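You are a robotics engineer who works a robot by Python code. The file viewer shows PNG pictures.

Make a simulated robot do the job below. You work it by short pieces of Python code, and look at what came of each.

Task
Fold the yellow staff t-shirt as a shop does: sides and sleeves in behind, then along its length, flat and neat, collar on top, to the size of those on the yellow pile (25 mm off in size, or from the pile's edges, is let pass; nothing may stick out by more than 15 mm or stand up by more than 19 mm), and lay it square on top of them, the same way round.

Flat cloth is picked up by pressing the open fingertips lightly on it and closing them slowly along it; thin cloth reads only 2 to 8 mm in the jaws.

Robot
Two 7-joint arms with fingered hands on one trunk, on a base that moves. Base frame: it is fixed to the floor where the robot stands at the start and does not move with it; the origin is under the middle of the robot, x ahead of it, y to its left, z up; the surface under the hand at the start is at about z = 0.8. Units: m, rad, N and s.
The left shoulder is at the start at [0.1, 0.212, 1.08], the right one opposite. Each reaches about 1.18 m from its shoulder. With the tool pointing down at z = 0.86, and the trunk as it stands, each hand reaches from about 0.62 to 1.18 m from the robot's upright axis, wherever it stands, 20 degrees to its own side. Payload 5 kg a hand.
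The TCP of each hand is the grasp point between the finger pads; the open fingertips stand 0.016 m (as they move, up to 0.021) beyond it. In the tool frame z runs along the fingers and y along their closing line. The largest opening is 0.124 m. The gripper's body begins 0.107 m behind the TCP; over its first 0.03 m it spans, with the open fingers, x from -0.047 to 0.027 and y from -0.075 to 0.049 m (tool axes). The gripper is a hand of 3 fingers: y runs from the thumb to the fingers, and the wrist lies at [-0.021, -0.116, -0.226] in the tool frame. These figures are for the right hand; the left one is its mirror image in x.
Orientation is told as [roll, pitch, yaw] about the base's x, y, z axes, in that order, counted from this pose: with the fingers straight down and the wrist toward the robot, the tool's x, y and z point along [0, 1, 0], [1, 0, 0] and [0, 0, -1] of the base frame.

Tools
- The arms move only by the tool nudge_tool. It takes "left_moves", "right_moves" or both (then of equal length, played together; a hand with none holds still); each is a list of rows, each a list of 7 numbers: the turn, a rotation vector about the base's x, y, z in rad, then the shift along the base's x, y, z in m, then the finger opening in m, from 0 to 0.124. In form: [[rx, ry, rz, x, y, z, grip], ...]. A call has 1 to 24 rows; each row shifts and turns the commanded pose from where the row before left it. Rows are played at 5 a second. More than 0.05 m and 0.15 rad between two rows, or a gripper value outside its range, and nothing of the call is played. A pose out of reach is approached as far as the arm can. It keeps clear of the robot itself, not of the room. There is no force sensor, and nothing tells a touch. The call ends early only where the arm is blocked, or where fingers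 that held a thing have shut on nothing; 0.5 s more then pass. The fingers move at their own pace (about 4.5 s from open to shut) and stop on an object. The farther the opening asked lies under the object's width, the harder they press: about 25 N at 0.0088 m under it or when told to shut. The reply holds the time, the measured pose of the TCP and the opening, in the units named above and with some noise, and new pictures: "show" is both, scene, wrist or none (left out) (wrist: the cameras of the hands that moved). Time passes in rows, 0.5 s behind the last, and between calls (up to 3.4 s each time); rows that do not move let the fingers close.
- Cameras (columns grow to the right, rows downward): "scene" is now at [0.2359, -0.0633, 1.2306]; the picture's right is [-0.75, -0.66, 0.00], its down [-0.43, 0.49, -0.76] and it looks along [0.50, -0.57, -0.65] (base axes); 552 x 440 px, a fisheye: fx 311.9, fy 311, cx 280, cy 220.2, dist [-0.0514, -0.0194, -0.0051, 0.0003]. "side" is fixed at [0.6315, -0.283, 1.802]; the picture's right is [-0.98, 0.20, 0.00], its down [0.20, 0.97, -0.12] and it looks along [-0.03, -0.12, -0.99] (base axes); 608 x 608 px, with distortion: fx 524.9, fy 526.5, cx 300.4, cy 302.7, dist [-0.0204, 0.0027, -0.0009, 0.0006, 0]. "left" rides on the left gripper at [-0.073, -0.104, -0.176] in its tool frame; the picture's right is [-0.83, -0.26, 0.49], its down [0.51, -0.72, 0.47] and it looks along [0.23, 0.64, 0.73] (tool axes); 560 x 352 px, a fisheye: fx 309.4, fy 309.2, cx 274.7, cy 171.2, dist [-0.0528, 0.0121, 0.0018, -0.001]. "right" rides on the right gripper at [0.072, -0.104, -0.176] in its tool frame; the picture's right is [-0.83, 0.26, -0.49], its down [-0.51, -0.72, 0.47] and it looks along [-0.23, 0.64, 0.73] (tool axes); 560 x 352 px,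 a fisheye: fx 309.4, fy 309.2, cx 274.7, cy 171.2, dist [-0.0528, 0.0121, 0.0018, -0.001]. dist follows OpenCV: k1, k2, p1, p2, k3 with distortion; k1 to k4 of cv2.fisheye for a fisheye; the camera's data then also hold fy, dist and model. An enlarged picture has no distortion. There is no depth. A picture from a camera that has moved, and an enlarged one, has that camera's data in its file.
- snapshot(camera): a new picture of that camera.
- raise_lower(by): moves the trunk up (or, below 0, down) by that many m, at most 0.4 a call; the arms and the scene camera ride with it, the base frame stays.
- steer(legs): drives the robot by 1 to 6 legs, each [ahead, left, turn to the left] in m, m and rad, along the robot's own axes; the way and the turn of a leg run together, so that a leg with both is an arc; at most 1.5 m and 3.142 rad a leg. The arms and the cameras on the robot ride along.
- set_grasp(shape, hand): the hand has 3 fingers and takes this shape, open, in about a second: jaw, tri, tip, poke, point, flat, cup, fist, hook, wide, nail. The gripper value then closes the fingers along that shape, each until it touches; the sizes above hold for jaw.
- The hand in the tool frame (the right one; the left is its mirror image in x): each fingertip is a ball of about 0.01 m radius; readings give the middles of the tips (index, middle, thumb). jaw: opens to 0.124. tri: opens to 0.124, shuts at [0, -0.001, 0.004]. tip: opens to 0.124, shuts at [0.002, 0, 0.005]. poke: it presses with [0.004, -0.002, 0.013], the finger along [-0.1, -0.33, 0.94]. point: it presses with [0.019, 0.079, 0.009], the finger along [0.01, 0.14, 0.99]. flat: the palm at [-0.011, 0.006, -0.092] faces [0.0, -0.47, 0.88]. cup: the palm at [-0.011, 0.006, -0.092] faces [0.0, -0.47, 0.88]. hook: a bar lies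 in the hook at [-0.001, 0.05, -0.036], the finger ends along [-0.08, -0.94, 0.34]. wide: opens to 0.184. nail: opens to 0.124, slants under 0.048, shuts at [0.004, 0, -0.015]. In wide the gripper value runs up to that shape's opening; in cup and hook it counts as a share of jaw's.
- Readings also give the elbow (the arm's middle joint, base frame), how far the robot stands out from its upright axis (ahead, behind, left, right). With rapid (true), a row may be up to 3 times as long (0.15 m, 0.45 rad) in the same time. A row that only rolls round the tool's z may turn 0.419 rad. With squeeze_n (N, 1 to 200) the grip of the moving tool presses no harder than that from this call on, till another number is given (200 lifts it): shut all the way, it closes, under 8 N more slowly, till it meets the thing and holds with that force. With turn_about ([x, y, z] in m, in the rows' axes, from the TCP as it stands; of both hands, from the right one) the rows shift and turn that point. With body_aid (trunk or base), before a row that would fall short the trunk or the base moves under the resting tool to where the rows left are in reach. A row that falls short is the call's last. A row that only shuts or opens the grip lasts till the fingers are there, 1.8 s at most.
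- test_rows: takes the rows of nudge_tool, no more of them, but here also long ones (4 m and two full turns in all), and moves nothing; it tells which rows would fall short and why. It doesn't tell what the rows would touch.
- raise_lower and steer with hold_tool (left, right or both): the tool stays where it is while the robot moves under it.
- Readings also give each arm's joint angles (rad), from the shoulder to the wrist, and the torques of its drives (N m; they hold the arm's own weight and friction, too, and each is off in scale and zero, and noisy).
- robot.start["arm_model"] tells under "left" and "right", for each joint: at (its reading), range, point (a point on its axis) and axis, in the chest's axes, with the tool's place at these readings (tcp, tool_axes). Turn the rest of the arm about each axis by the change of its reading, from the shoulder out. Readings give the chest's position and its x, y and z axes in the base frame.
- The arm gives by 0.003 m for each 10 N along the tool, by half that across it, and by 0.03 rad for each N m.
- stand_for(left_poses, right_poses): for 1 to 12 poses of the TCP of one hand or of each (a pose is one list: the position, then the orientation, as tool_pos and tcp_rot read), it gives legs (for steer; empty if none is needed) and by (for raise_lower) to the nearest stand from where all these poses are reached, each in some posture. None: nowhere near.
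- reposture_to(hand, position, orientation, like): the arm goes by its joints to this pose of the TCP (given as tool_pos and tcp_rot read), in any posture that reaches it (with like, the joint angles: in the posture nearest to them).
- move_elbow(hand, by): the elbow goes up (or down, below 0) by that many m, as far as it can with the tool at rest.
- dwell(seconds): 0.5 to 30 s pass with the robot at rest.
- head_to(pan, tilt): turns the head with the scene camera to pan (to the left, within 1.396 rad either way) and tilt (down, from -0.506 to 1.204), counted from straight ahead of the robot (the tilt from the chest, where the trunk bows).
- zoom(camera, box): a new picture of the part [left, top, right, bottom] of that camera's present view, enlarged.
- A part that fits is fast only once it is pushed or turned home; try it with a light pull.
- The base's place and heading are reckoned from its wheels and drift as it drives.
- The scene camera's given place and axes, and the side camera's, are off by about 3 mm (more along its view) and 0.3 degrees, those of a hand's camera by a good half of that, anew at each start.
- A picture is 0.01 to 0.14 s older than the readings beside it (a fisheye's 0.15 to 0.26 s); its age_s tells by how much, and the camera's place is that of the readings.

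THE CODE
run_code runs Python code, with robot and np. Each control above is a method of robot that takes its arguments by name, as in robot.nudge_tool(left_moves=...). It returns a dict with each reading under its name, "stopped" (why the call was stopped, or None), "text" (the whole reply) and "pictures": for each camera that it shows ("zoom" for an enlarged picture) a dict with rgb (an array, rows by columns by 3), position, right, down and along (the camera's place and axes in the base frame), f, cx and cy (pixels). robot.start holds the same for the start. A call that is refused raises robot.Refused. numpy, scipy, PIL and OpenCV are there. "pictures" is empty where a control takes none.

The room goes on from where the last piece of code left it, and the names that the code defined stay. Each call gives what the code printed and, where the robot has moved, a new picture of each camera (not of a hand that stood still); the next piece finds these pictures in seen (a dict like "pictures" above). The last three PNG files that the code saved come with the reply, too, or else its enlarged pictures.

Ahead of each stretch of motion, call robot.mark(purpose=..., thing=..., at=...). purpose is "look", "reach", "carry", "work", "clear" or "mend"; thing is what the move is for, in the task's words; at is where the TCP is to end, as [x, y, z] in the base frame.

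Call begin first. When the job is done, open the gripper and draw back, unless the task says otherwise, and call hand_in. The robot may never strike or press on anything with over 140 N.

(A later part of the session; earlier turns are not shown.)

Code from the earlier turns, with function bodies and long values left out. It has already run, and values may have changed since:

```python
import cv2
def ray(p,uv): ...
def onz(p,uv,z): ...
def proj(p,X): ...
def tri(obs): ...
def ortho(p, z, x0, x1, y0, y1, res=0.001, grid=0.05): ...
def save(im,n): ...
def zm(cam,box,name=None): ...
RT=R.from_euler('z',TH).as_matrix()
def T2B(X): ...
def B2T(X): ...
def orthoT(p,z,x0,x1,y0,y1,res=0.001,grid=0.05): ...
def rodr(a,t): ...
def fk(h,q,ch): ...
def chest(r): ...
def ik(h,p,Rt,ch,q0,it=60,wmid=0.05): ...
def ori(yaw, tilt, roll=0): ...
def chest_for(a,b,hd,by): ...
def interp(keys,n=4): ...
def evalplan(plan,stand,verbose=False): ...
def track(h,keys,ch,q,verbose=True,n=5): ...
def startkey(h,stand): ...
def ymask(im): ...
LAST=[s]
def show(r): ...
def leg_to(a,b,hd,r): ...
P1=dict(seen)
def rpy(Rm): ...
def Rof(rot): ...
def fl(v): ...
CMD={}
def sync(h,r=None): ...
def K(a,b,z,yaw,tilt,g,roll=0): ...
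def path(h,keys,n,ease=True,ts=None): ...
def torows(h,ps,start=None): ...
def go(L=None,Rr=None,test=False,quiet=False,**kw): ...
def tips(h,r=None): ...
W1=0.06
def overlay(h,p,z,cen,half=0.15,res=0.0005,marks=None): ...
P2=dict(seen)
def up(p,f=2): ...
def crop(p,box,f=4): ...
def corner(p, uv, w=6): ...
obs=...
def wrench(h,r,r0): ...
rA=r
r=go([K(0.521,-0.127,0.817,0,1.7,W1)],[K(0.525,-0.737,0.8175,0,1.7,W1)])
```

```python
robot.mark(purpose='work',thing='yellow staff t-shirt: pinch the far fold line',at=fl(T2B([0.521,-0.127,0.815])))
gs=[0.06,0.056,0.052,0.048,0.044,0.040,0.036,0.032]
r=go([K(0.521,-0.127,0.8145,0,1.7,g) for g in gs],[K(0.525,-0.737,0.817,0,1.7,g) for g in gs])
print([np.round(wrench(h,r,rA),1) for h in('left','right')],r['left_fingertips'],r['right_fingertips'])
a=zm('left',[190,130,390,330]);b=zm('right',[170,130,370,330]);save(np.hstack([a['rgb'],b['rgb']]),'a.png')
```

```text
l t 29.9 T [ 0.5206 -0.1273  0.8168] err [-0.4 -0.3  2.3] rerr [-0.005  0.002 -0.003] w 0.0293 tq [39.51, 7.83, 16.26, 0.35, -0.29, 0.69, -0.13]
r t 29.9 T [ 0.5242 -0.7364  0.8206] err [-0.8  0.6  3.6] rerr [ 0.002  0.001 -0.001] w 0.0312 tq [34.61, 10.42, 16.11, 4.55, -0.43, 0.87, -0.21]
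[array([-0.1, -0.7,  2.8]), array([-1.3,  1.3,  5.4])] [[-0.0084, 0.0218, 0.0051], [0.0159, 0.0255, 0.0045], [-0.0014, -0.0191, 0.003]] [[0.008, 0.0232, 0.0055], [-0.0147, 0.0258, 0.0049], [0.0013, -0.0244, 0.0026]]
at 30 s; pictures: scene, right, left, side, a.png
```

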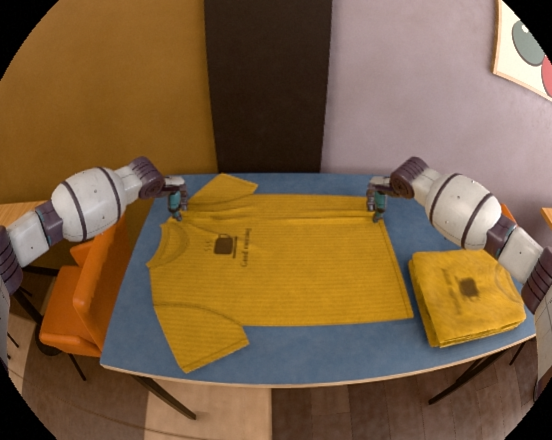

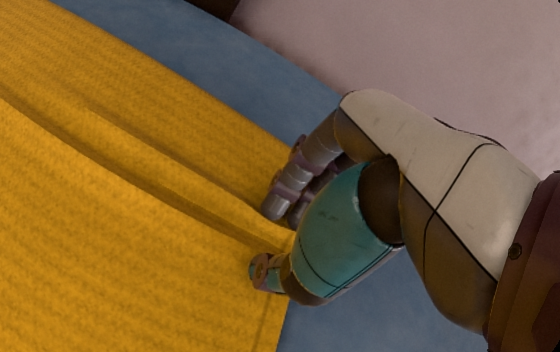

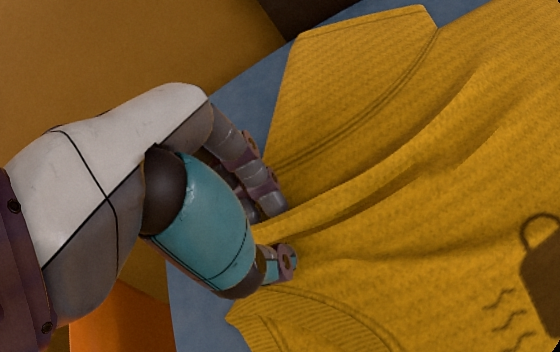

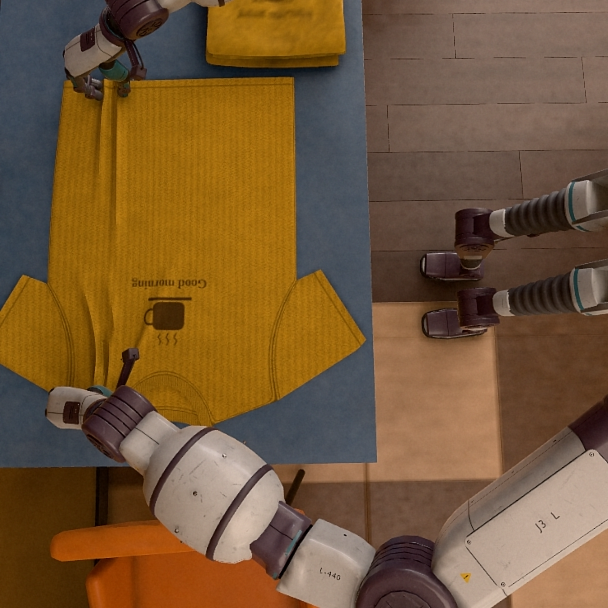

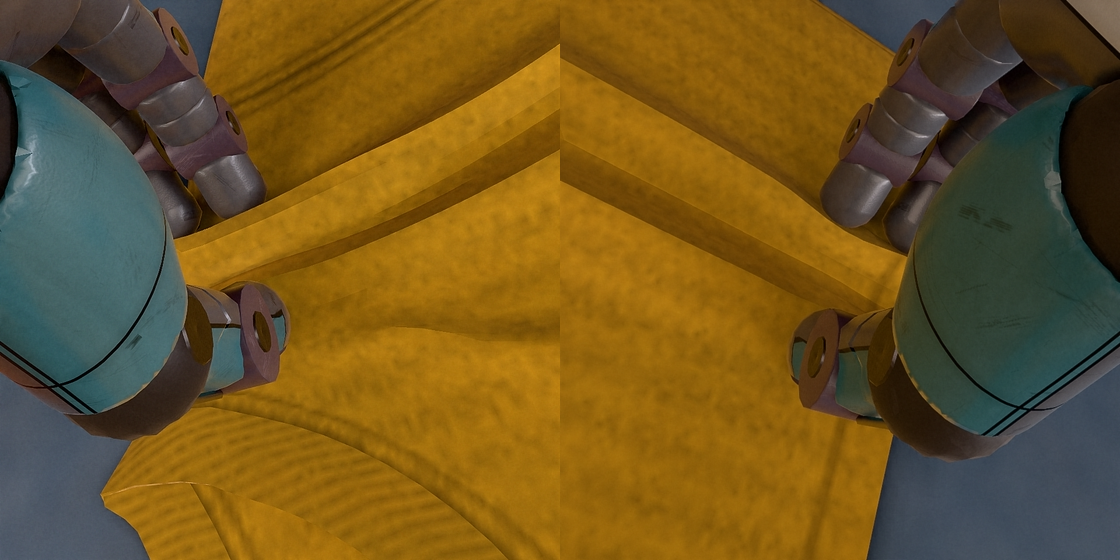

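```python
gs=[0.027,0.022,0.017,0.012,0.0,0.0]
r=go([K(0.521,-0.127,0.8155,0,1.7,g) for g in gs],[K(0.525,-0.737,0.818,0,1.7,g) for g in gs])
print([np.round(wrench(h,r,rA),1) for h in('left','right')],r['left_fingertips'],r['right_fingertips'])
def both(n='a.png'):
    a=zm('left',[190,130,390,330]);b=zm('right',[170,130,370,330]);save(np.hstack([a['rgb'],b['rgb']]),n);return a,b
both();
```

```text
l t 32.5 T [ 0.5215 -0.127   0.8168] err [ 0.5 -0.   1.3] rerr [-0.004 -0.    -0.003] w 0.0094 tq [40.68, 8.72, 17.34, 1.06, -0.38, 0.78, -0.1]
r t 32.5 T [ 0.525  -0.7366  0.8191] err [-0.   0.4  1.1] rerr [ 0.002 -0.001 -0.001] w 0.0062 tq [36.9, 10.09, 17.36, 6.25, -0.08, 1.15, -0.14]
[array([ 1.1, -1.1,  0.4]), array([1.2, 0.3, 1.3])] [[-0.0079, 0.0122, 0.004], [0.0151, 0.012, 0.0021], [-0.0019, -0.0063, 0.001]] [[0.0075, 0.009, 0.0037], [-0.0143, 0.007, 0.0022], [-0.0012, -0.0005, -0.001]]
at 33 s; pictures: scene, right, left, side, a.png
```

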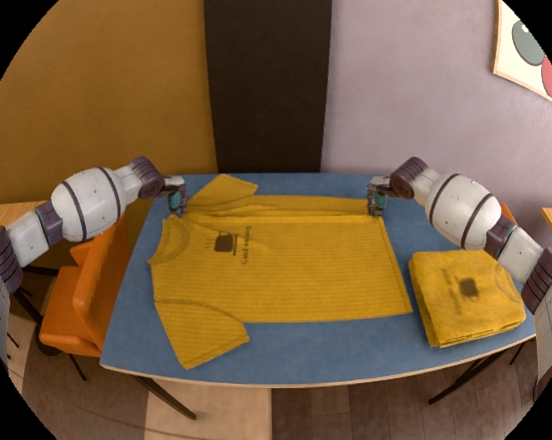

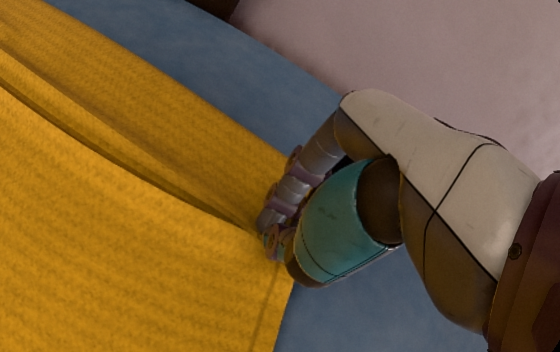

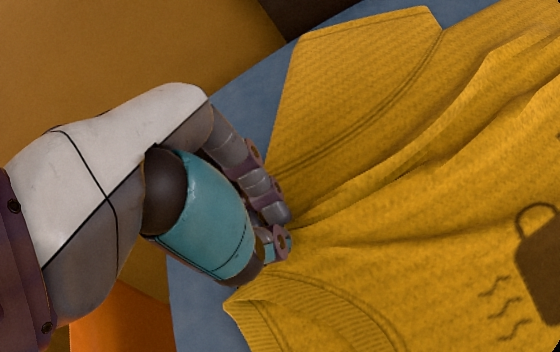

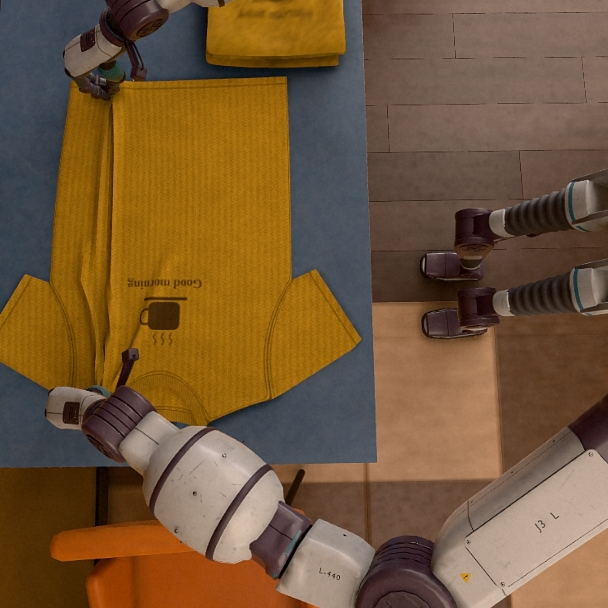

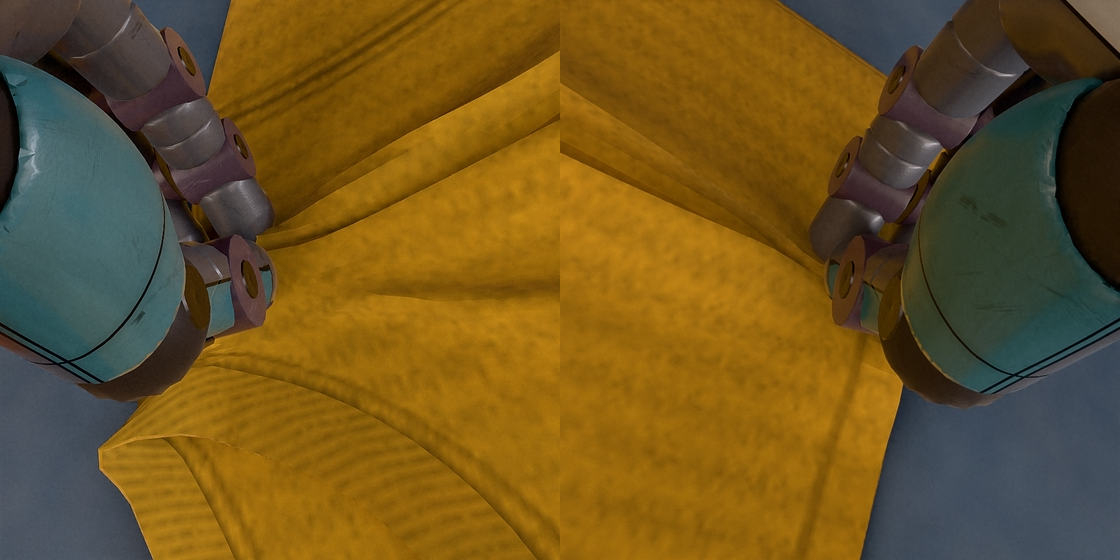

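```python
robot.mark(purpose='work',thing='yellow staff t-shirt: lift by the fold line to turn it over',at=fl(T2B([0.6,-0.1,1.36])))
r=go(path('left',[K(0.521,-0.126,0.875,0,3,0)],6),path('right',[K(0.525,-0.738,0.878,0,3,0)],6))
print(r['left_fingertips'],r['right_fingertips'])
both();
```

```text
STOPPED stopped in row 6 (right hand): the held thing left the tool; the commanded pose is now the measured one
clock: 34.2
left_tool_pos: [1.014, -0.3059, 0.8758]
left_tcp_rot: [-0.003, -0.047, -0.194]
left_width: 0.0059
left_shape: jaw
left_fingertips: [[-0.008, 0.0107, 0.0042], [0.0163, 0.0094, 0.0022], [-0.0002, -0.005, 0.001]]
left_joint angles: [1.658, 0.822, -1.442, 1.395, 0.899, -0.873, 0.787]
left_joint torques: [41.92, 7.65, 19.03, 0.6, -0.5, 1.0, -0.11]
left_elbow: [0.5581, 0.02, 1.1681]
right_tool_pos: [0.9011, -0.908, 0.8773]
right_tcp_rot: [0.0, -0.049, -0.192]
right_width: 0.0
right_shape: jaw
right_fingertips: [[0.0083, 0.0073, 0.0048], [-0.0151, 0.0038, 0.0024], [-0.0014, -0.0051, 0.0033]]
right_joint angles: [1.536, 0.773, -1.225, 1.36, 0.846, -0.942, 0.672]
right_joint torques: [38.92, 9.21, 19.35, 6.1, -0.19, 1.44, -0.12]
right_elbow: [0.3462, -1.0181, 1.1289]
left joints allow a turn about the tool's z of: [1.745, -2.269]
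right joints allow a turn about the tool's z of: [2.269, -1.571]
trunk travel left (down, up): [-0.468, 0.095]
robot x, y, heading: [0.0619, -0.4272, -0.207]
stands out: [0.97, 0.26, 0.62, 0.61]
chest position: [0.1046, -0.4359, 1.2849]
chest axes: [[0.8965, -0.1841, -0.4029], [0.2011, 0.9796, 0.0], [0.3947, -0.0811, 0.9152]]
head pan, tilt: [0.002, 0.75]
stopped in row 6 (right hand): the held thing left the tool; the commanded pose is now the measured one
l t 34.2 T [ 0.5213 -0.1252  0.8758] err [0.3 0.8 0.8] rerr [-0.003  0.005 -0.003] w 0.0059 tq [41.92, 7.65, 19.03, 0.6, -0.5, 1.0, -0.11]
r t 34.2 T [ 0.5247 -0.7378  0.8773] err [-0.3  0.2 -0.7] rerr [ 0.     0.003 -0.001] w 0.0 tq [38.92, 9.21, 19.35, 6.1, -0.19, 1.44, -0.12]
[[-0.008, 0.0107, 0.0042], [0.0163, 0.0094, 0.0022], [-0.0002, -0.005, 0.001]] [[0.0083, 0.0073, 0.0048], [-0.0151, 0.0038, 0.0024], [-0.0014, -0.0051, 0.0033]]
at 34 s; pictures: scene, right, left, side, a.png
```

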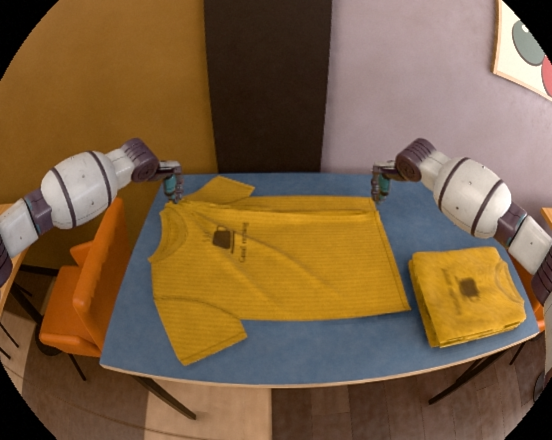

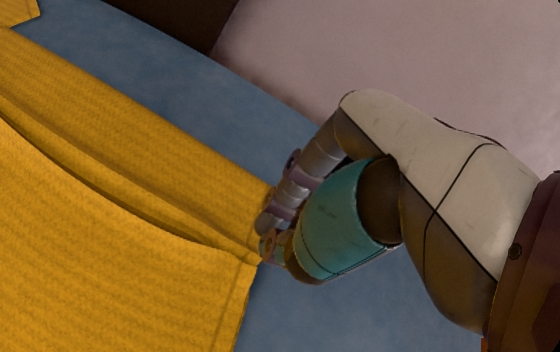

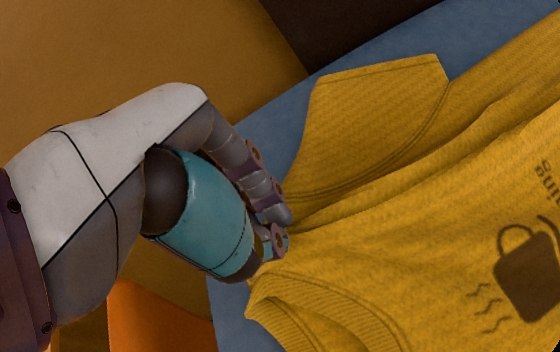

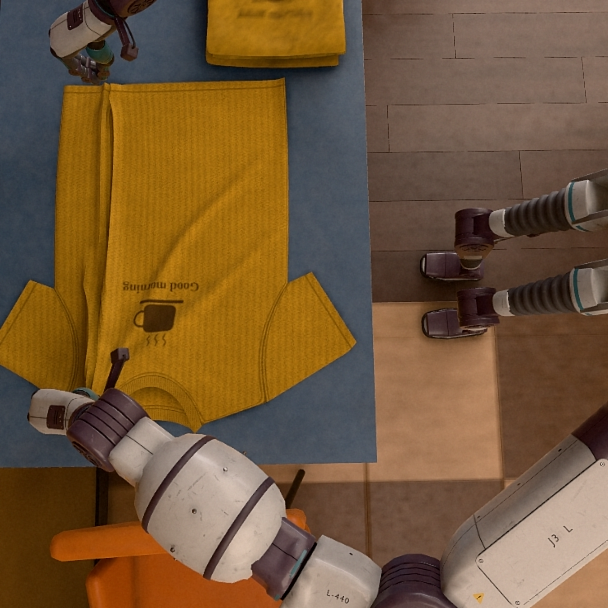

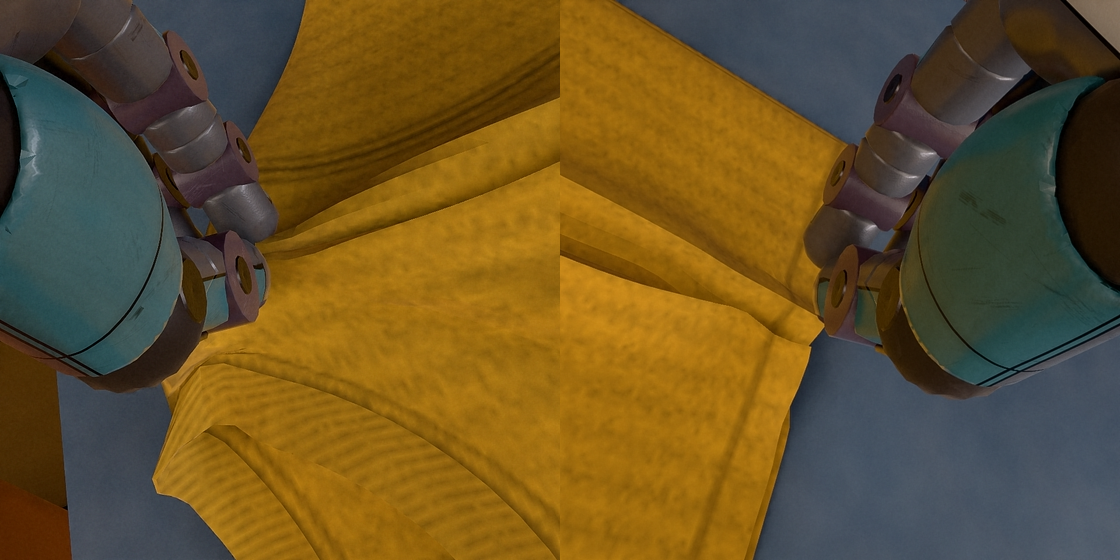

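```python
ZT=0.803
P3=dict(seen)
a=zm('side',[50,60,170,180],'a.png')
b=zm('right',[150,190,310,350],'b.png')
c=zm('scene',[140,160,260,280]);d=zm('scene',[330,165,410,245]);save(np.hstack([c['rgb'],d['rgb']]),'c.png')
```

```text
at 35 s; pictures: a.png, b.png, c.png
```

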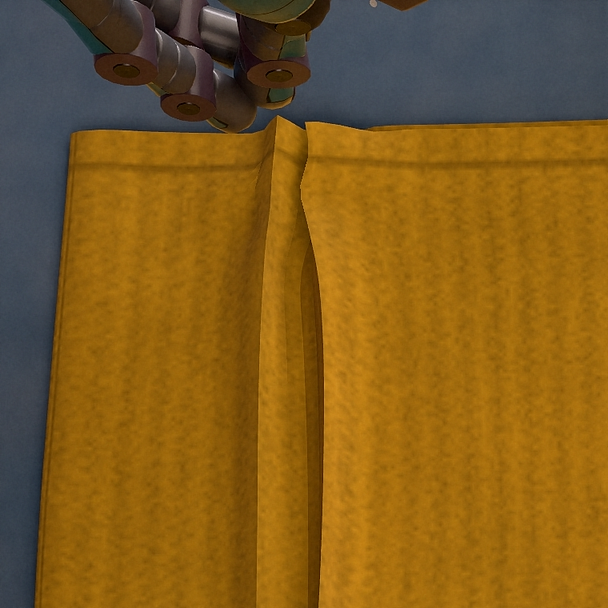

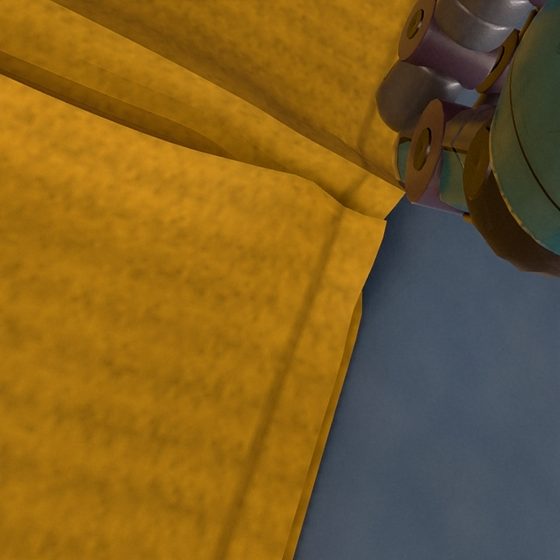

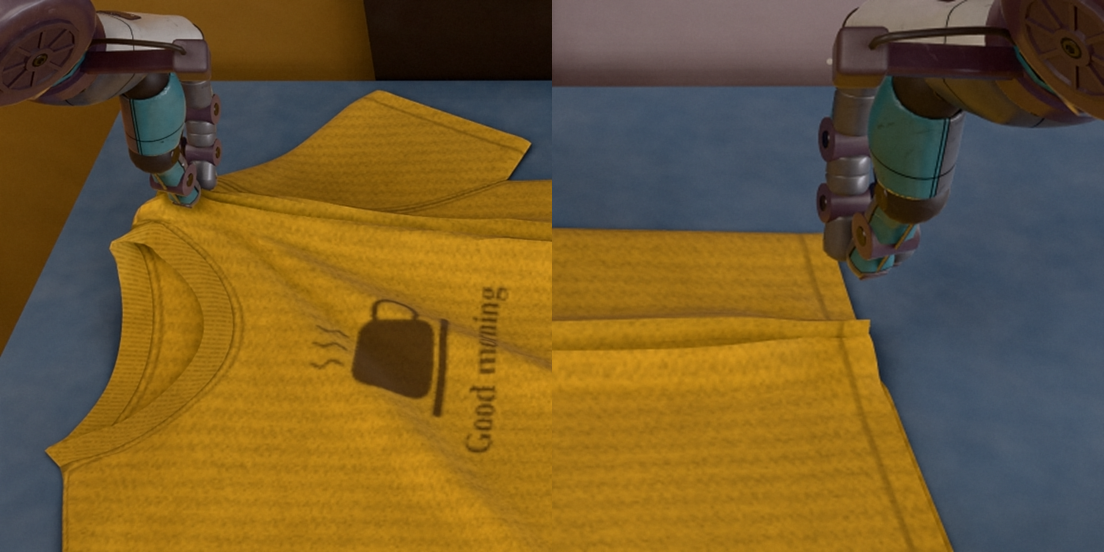

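```python
for n_,o in {'r1':[(a,(278,117)),(b,(404,192)),(d,(316,320))],'r2':[(a,(307,122)),(b,(386,220)),(d,(318,338))],'lower':[(a,(370,127)),(b,(363,296)),(d,(330,380))],'r2b':[(a,(301,190)),(b,(310,180))],'farcorner':[(a,(72,131)),(d,(276,235))]}.items():
    X,e=tri(o);print(n_,B2T(X),e)
    if len(o)>2: print('   ',B2T(tri(o[:2])[0]),B2T(tri([o[0],o[2]])[0]),B2T(tri(o[1:])[0]))
ztip=zm('side',[60,45,120,90]);uv=proj(ztip,T2B(tips('right')));im=ztip['rgb'].copy()
for u in uv: cv2.circle(im,(int(u[0]),int(u[1])),4,(255,0,0),-1)
save(im,'a.png')
save(orthoT(P3['side'],0.806,-0.05,0.8,-0.95,0.05,0.001),'o.png')
e_=zm('left',[230,190,310,270],'b.png')
```

```text
r1 [ 0.5388 -0.7589  0.8001] [array([-11.8,  -3.3]), array([-19.7,   9.5]), array([ 8. , -3.2])]
    [ 0.5355 -0.7572  0.8084] [ 0.5318 -0.7531  0.8048] [ 0.5529 -0.7659  0.786 ]
r2 [ 0.5285 -0.7578  0.7967] [array([-12.5,  -1.8]), array([-17.9,  11.5]), array([ 7.6, -2.9])]
    [ 0.5251 -0.7557  0.8058] [ 0.5209 -0.7521  0.8024] [ 0.5417 -0.7641  0.7832]
lower [ 0.5069 -0.7613  0.7866] [array([-13.9,  -2. ]), array([-19.6,  11.4]), array([ 8.8, -1.6])]
    [ 0.5114 -0.7694  0.7749] [ 0.4979 -0.754   0.7948] [ 0.5169 -0.766   0.7767]
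r2b [ 0.5305 -0.7312  0.7956] [array([-12.4,  -6.8]), array([-11.9,  11.6])]
farcorner [ 0.6236 -0.7585  0.7865] [array([0.9, 3.9]), array([ 2.4, -1.1])]
at 35 s; pictures: a.png, o.png, b.png
```

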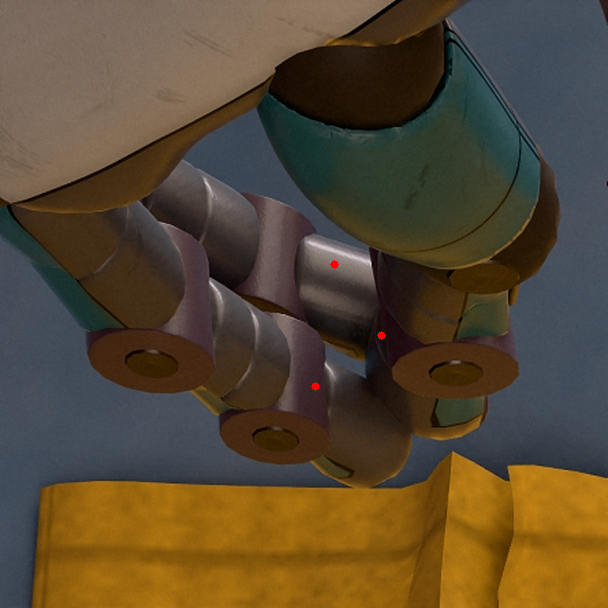

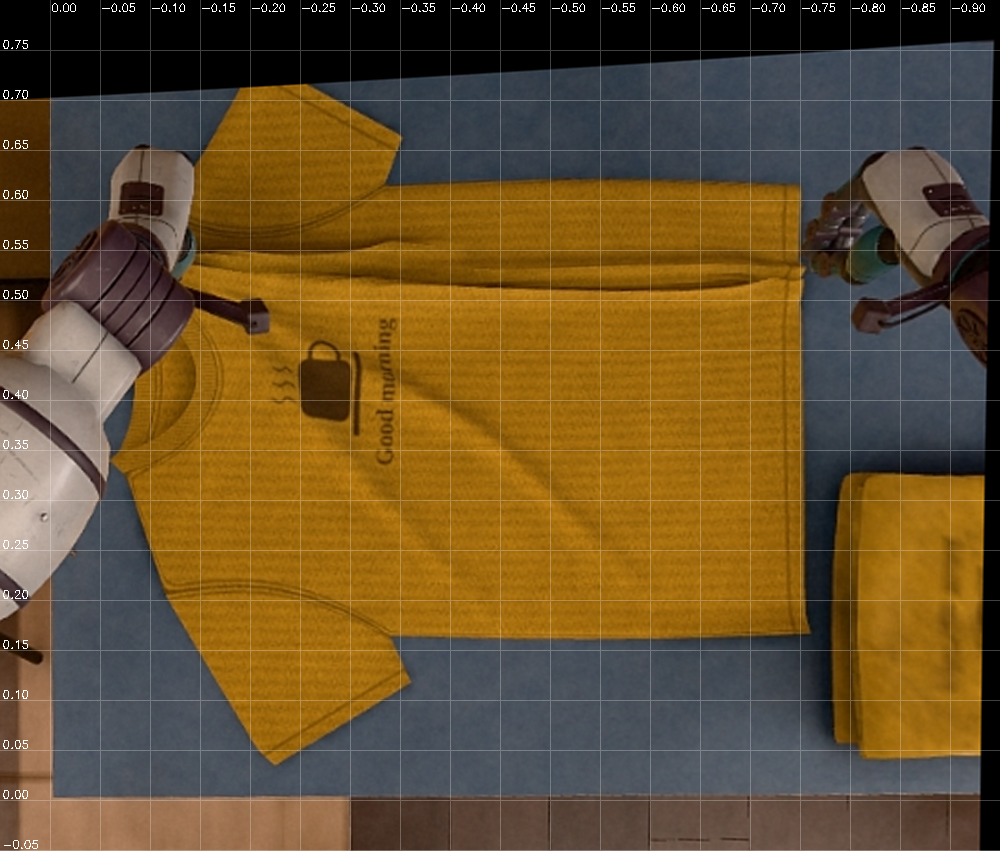

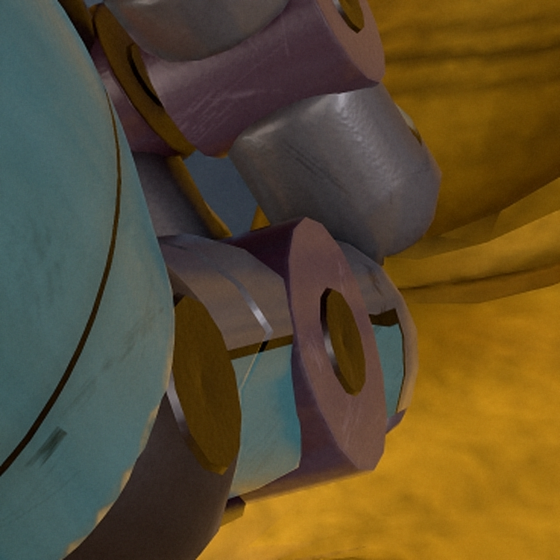

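```python
def cal(p,off):
    q=dict(p);q['position']=np.array(p['position'])+RT@np.array(off);return q
OS=[0.002,-0.003,0.011];OC=[0.004,-0.010,0.008]
def gap(h,r=None):
    t=np.array((r or LAST[0])[h+'_fingertips']);return np.round(np.linalg.norm(t[:2]-t[2],axis=1)*1000,1)
sync('right');CMD['right'][3:6]=[0,3,0]
robot.mark(purpose='mend',thing='yellow staff t-shirt: pinch the fold line at the hem again',at=fl(T2B([0.527,-0.727,0.817])))
Rr=path('right',[K(0.527,-0.728,0.85,0,1.7,0.07),K(0.527,-0.727,0.8165,0,1.7,0.07)],16,ts=[0,0.75,1]);Rr[:,6]=0.07
r=go(None,Rr);print(wrench('right',r,rA),r['right_fingertips'])
if r['right_width']>0.066:
    r=go(None,[K(0.527,-0.727,0.8165,0,1.7,g) for g in np.arange(0.066,0.027,-0.004)]);print(wrench('right',r,rA),r['right_fingertips'])
b=zm('right',[170,150,350,330],'b.png');a=zm('side',[50,50,150,150],'a.png')
```

```text
r t 38.3 T [ 0.5274 -0.7266  0.8203] err [0.4 0.4 3.8] rerr [-0.     0.006  0.001] w 0.0694 tq [33.94, 7.9, 15.02, 6.13, 0.14, 0.99, -0.07]
[-0.0723 -1.3218  5.8085] [[0.0084, 0.0434, 0.0051], [-0.0159, 0.044, 0.0037], [-0.001, -0.0458, 0.0032]]
r t 41.9 T [ 0.5275 -0.7261  0.8198] err [0.5 0.9 3.3] rerr [ 0.002 -0.     0.001] w 0.0281 tq [34.57, 10.15, 15.55, 5.3, -0.08, 0.49, -0.21]
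[1.9199 0.856  4.0367] [[0.0082, 0.0225, 0.0049], [-0.0157, 0.025, 0.0046], [0.0009, -0.0181, 0.0016]]
at 42 s; pictures: scene, right, left, side, b.png, a.png
```

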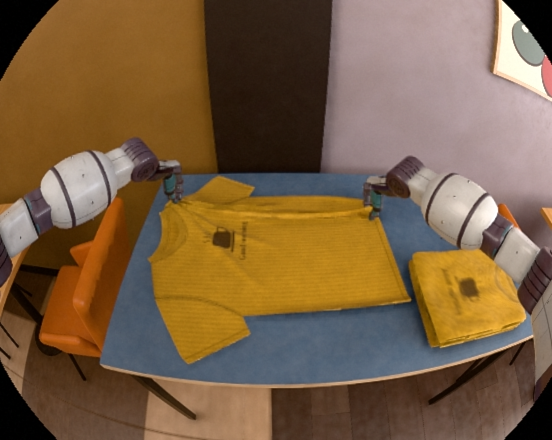

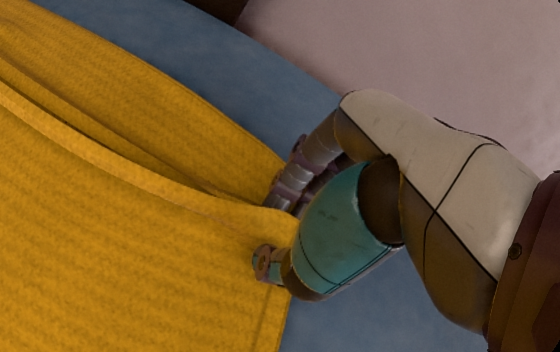

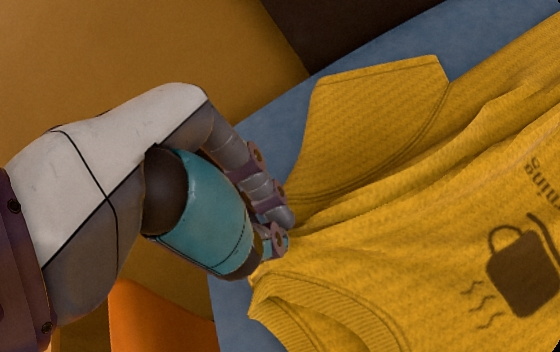

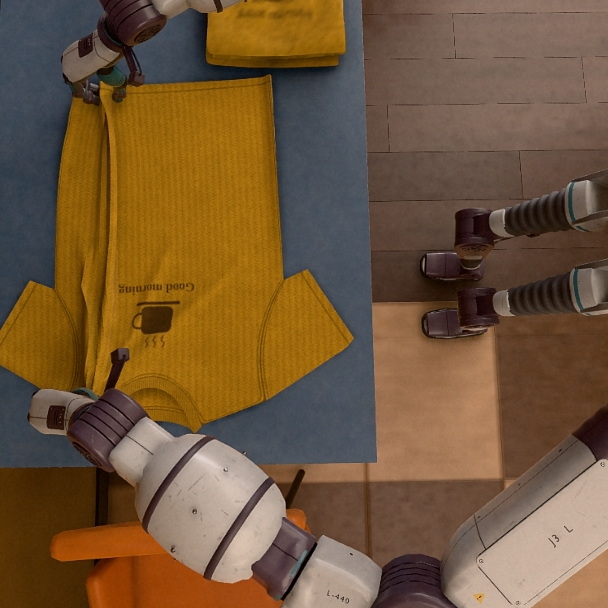

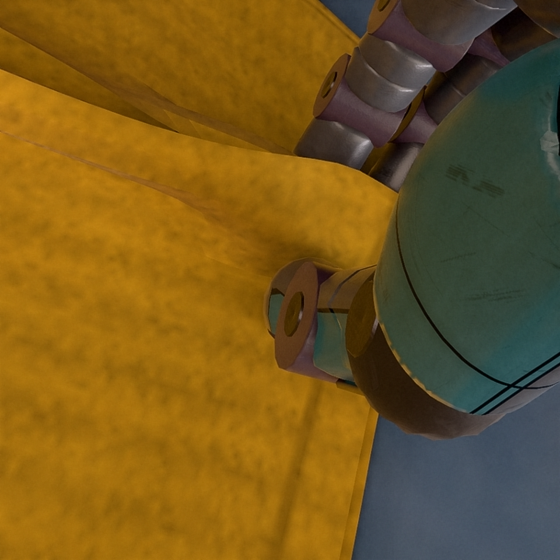

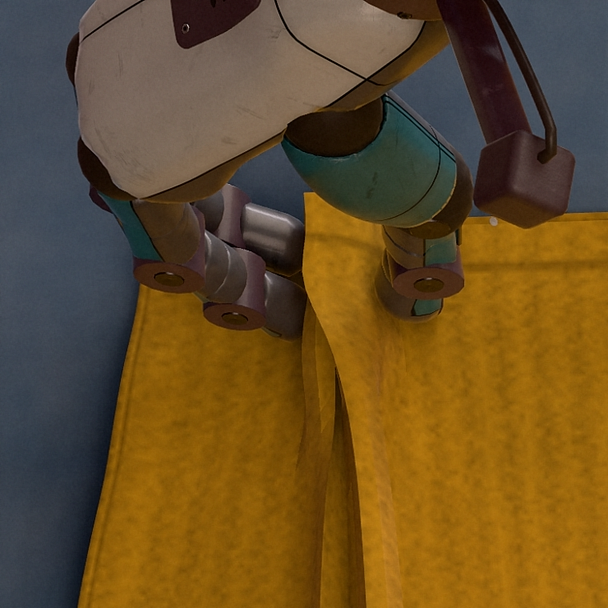

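```python
r=go(None,[K(0.527,-0.727,z,0,1.7,g) for z,g in zip([0.816,0.8155,0.815,0.8145,0.8145,0.8145],[0.025,0.020,0.016,0.012,0,0])]);print(wrench('right',r,rA),r['right_fingertips'],gap('right'),gap('left'))
b=zm('right',[210,180,330,300],'b.png');a=zm('side',[60,55,140,135],'a.png')
```

```text
r t 43.7 T [ 0.5276 -0.7263  0.8182] err [0.6 0.7 3.7] rerr [ 0.    -0.003  0.003] w 0.0144 tq [34.04, 10.63, 15.27, 5.15, 0.04, 0.55, -0.25]
[1.9406 0.9722 4.5209] [[0.0082, 0.0144, 0.0034], [-0.015, 0.0149, 0.0025], [0.0017, -0.0092, 0.0008]] [24.6 29.4] [16.3 22. ]
at 44 s; pictures: scene, right, side, b.png, a.png
```

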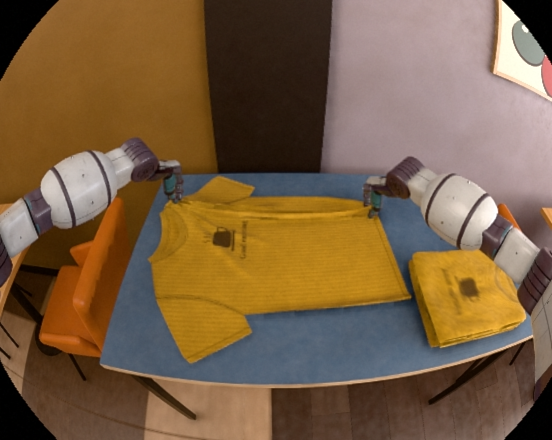

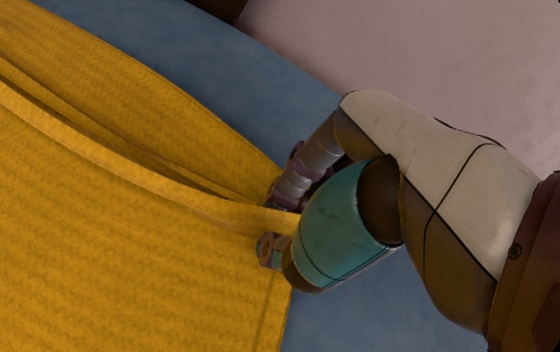

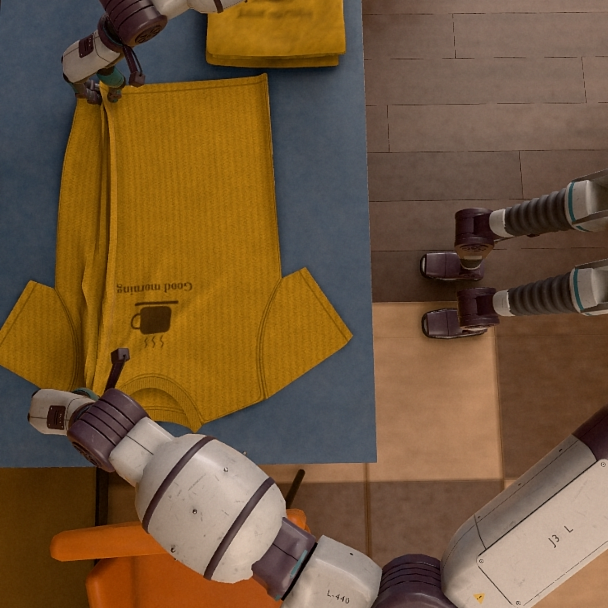

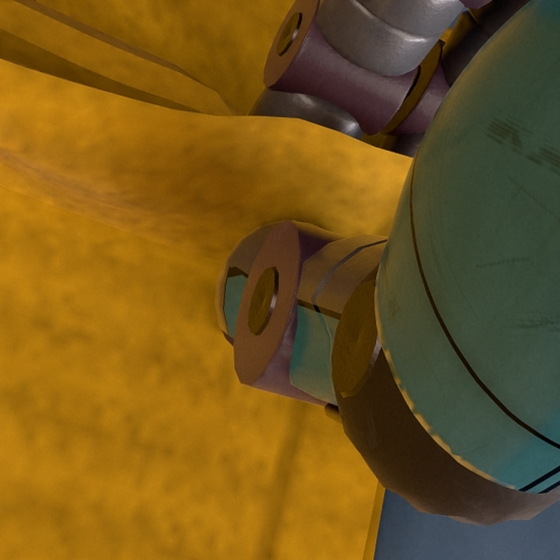

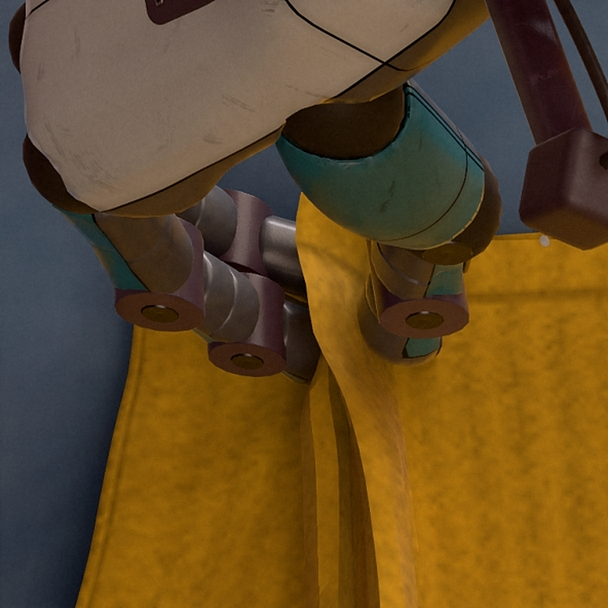

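```python
sync('left');CMD['left'][3:]=[0,3,0,0];CMD['right'][6]=0
robot.mark(purpose='work',thing='yellow staff t-shirt: lift by the fold line to turn it over',at=fl(T2B([0.6,-0.11,1.36])))
L=path('left',[K(0.523,-0.128,0.895,0,3,0),K(0.54,-0.128,1.01,0,6,0)],14,ts=[0,0.4,1]);Rr=path('right',[K(0.527,-0.725,0.89,0,3,0),K(0.54,-0.724,1.01,0,6,0)],14,ts=[0,0.4,1])
r=go(L,Rr);print(gap('left'),gap('right'))
both();
```

```text
l t 47.3 T [ 0.5407 -0.1288  1.0101] err [ 0.7 -0.8  0.1] rerr [-0.005  0.009 -0.004] w 0.0023 tq [43.09, 4.73, 19.99, 0.36, -0.68, 1.17, -0.05]
r t 47.3 T [ 0.5397 -0.7239  1.0098] err [-0.3  0.1 -0.2] rerr [ 0.     0.007 -0.001] w 0.0109 tq [40.04, 7.53, 20.34, 5.07, -0.59, 1.41, -0.03]
[16.7 21.3] [25.6 27.9]
at 47 s; pictures: scene, right, left, side, a.png
```

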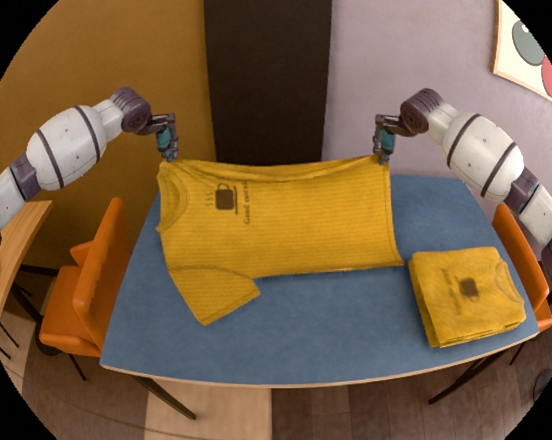

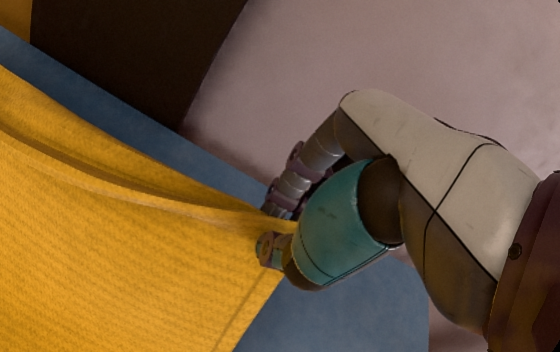

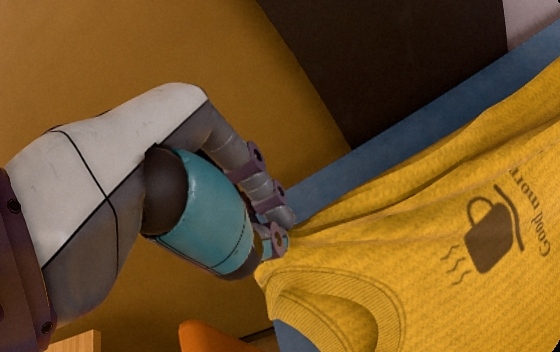

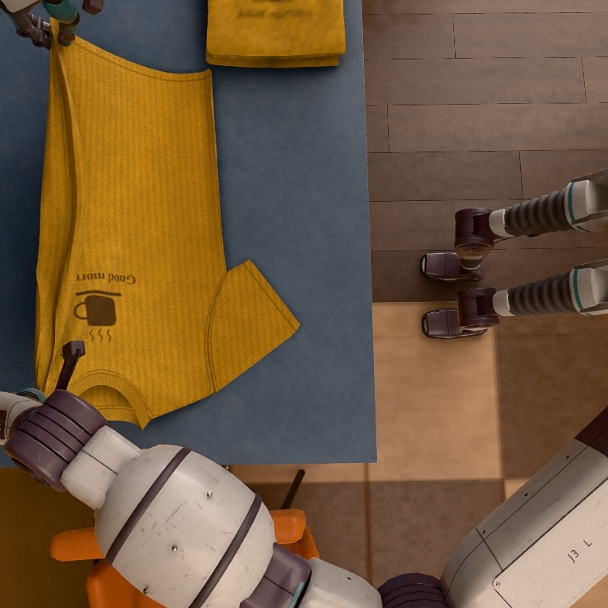

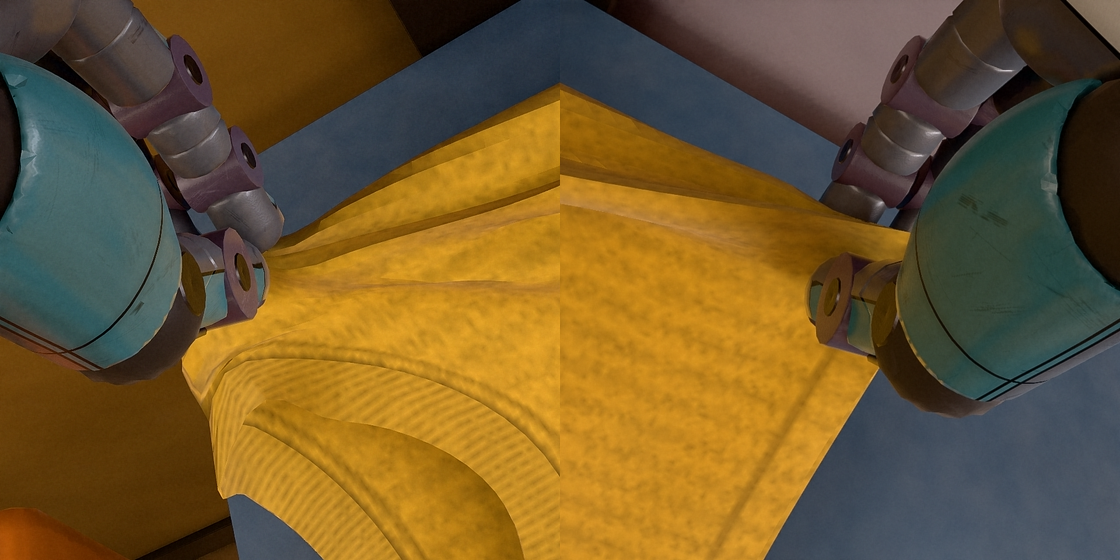

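```python
print(LAST[0]['left_fingertips'])
c=zm('scene',[140,125,205,190]);d=zm('scene',[350,120,415,185]);save(np.hstack([c['rgb'],d['rgb']]),'c.png')
e_=zm('left',[225,190,305,270],'b.png')
L=path('left',[K(0.60,-0.115,1.2,0,12,0),K(0.66,-0.105,1.36,0,20,0)],14);Rr=path('right',[K(0.60,-0.709,1.2,0,12,0),K(0.66,-0.699,1.36,0,20,0)],14)
go(L,Rr,test=True);
```

```text
[[-0.0096, 0.008, 0.0038], [0.0159, 0.0099, 0.0032], [0.0007, -0.0047, 0.0004]]
left 14 max step [0.032 0.027]
right 14 max step [0.032 0.027]
every row is in reach
left fingertips at the last pose, as now bent (base frame): [[1.161, -0.324, 1.359], [1.168, -0.299, 1.36], [1.15, -0.311, 1.357]]
right fingertips at the last pose, as now bent (base frame): [[1.058, -0.89, 1.361], [1.053, -0.913, 1.361], [1.034, -0.892, 1.355]]
at 48 s; pictures: scene, side, c.png, b.png
```

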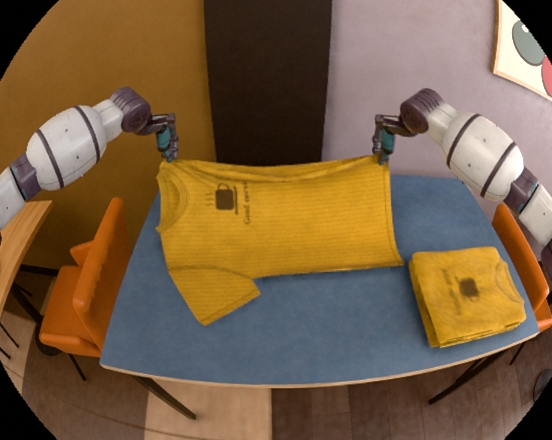

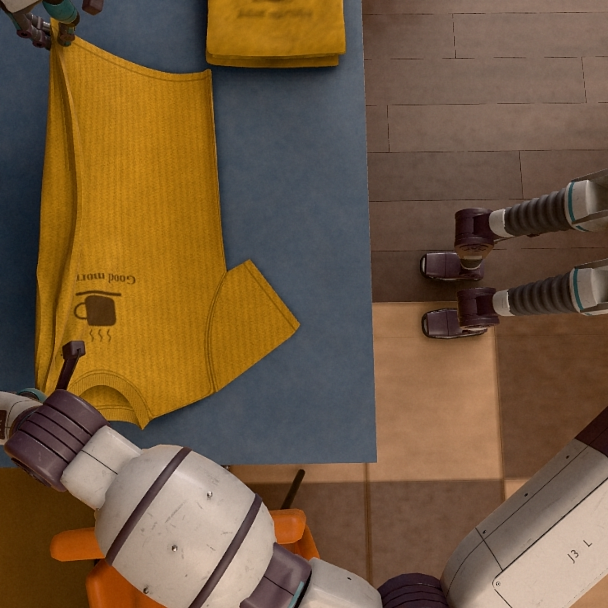

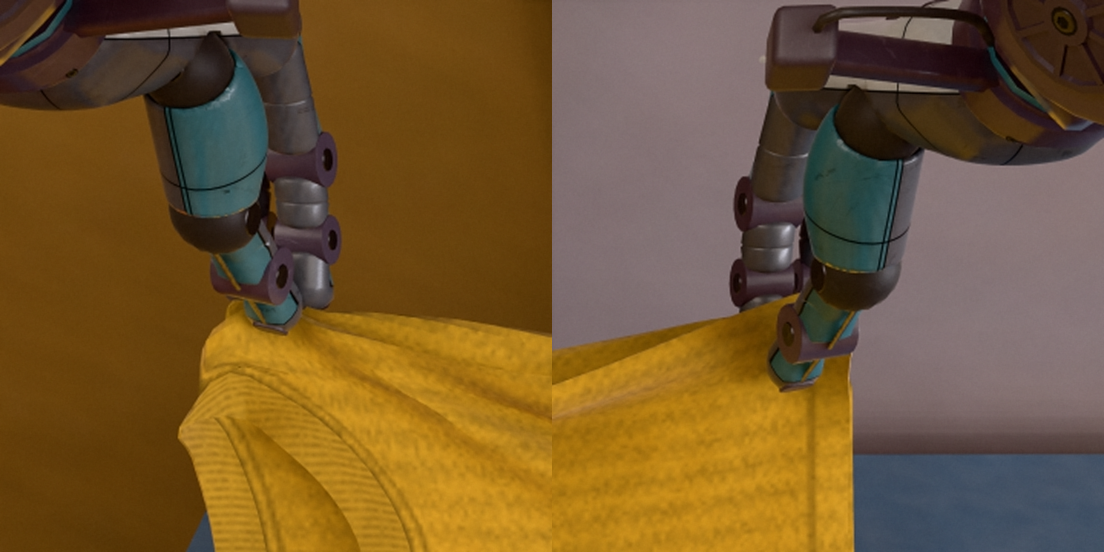

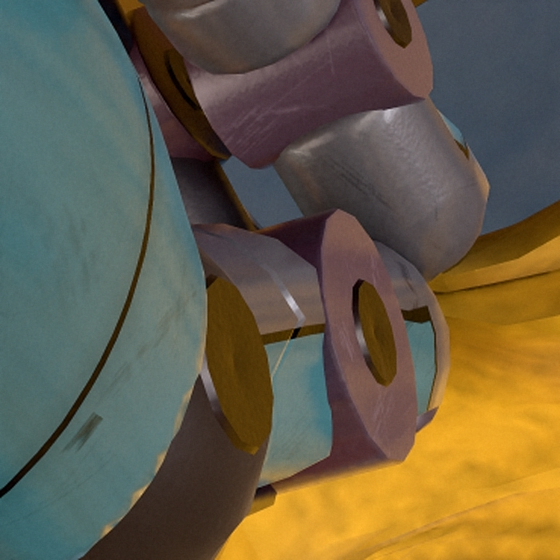

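```python
L=path('left',[K(0.595,-0.122,1.2,0,12,0),K(0.65,-0.115,1.385,0,18,0)],16);Rr=path('right',[K(0.595,-0.706,1.18,0,12,0),K(0.65,-0.695,1.355,0,18,0)],16)
r=go(L,Rr);print(gap('left'),gap('right'))
c=zm('scene',[110,10,430,270],'c.png')
```

```text
l t 51.5 T [ 0.6507 -0.116   1.3844] err [ 0.7 -1.  -0.6] rerr [ 0.002  0.007 -0.005] w 0.0023 tq [49.6, -1.38, 13.87, 1.09, -0.43, 1.78, -0.02]
r t 51.5 T [ 0.6508 -0.695   1.3544] err [ 0.8  0.  -0.6] rerr [-0.004  0.001 -0.   ] w 0.0097 tq [46.1, 1.01, 15.26, 5.77, -0.38, 2.01, -0.05]
[16.7 21.3] [24.4 29.4]
at 52 s; pictures: scene, right, left, side, c.png
```

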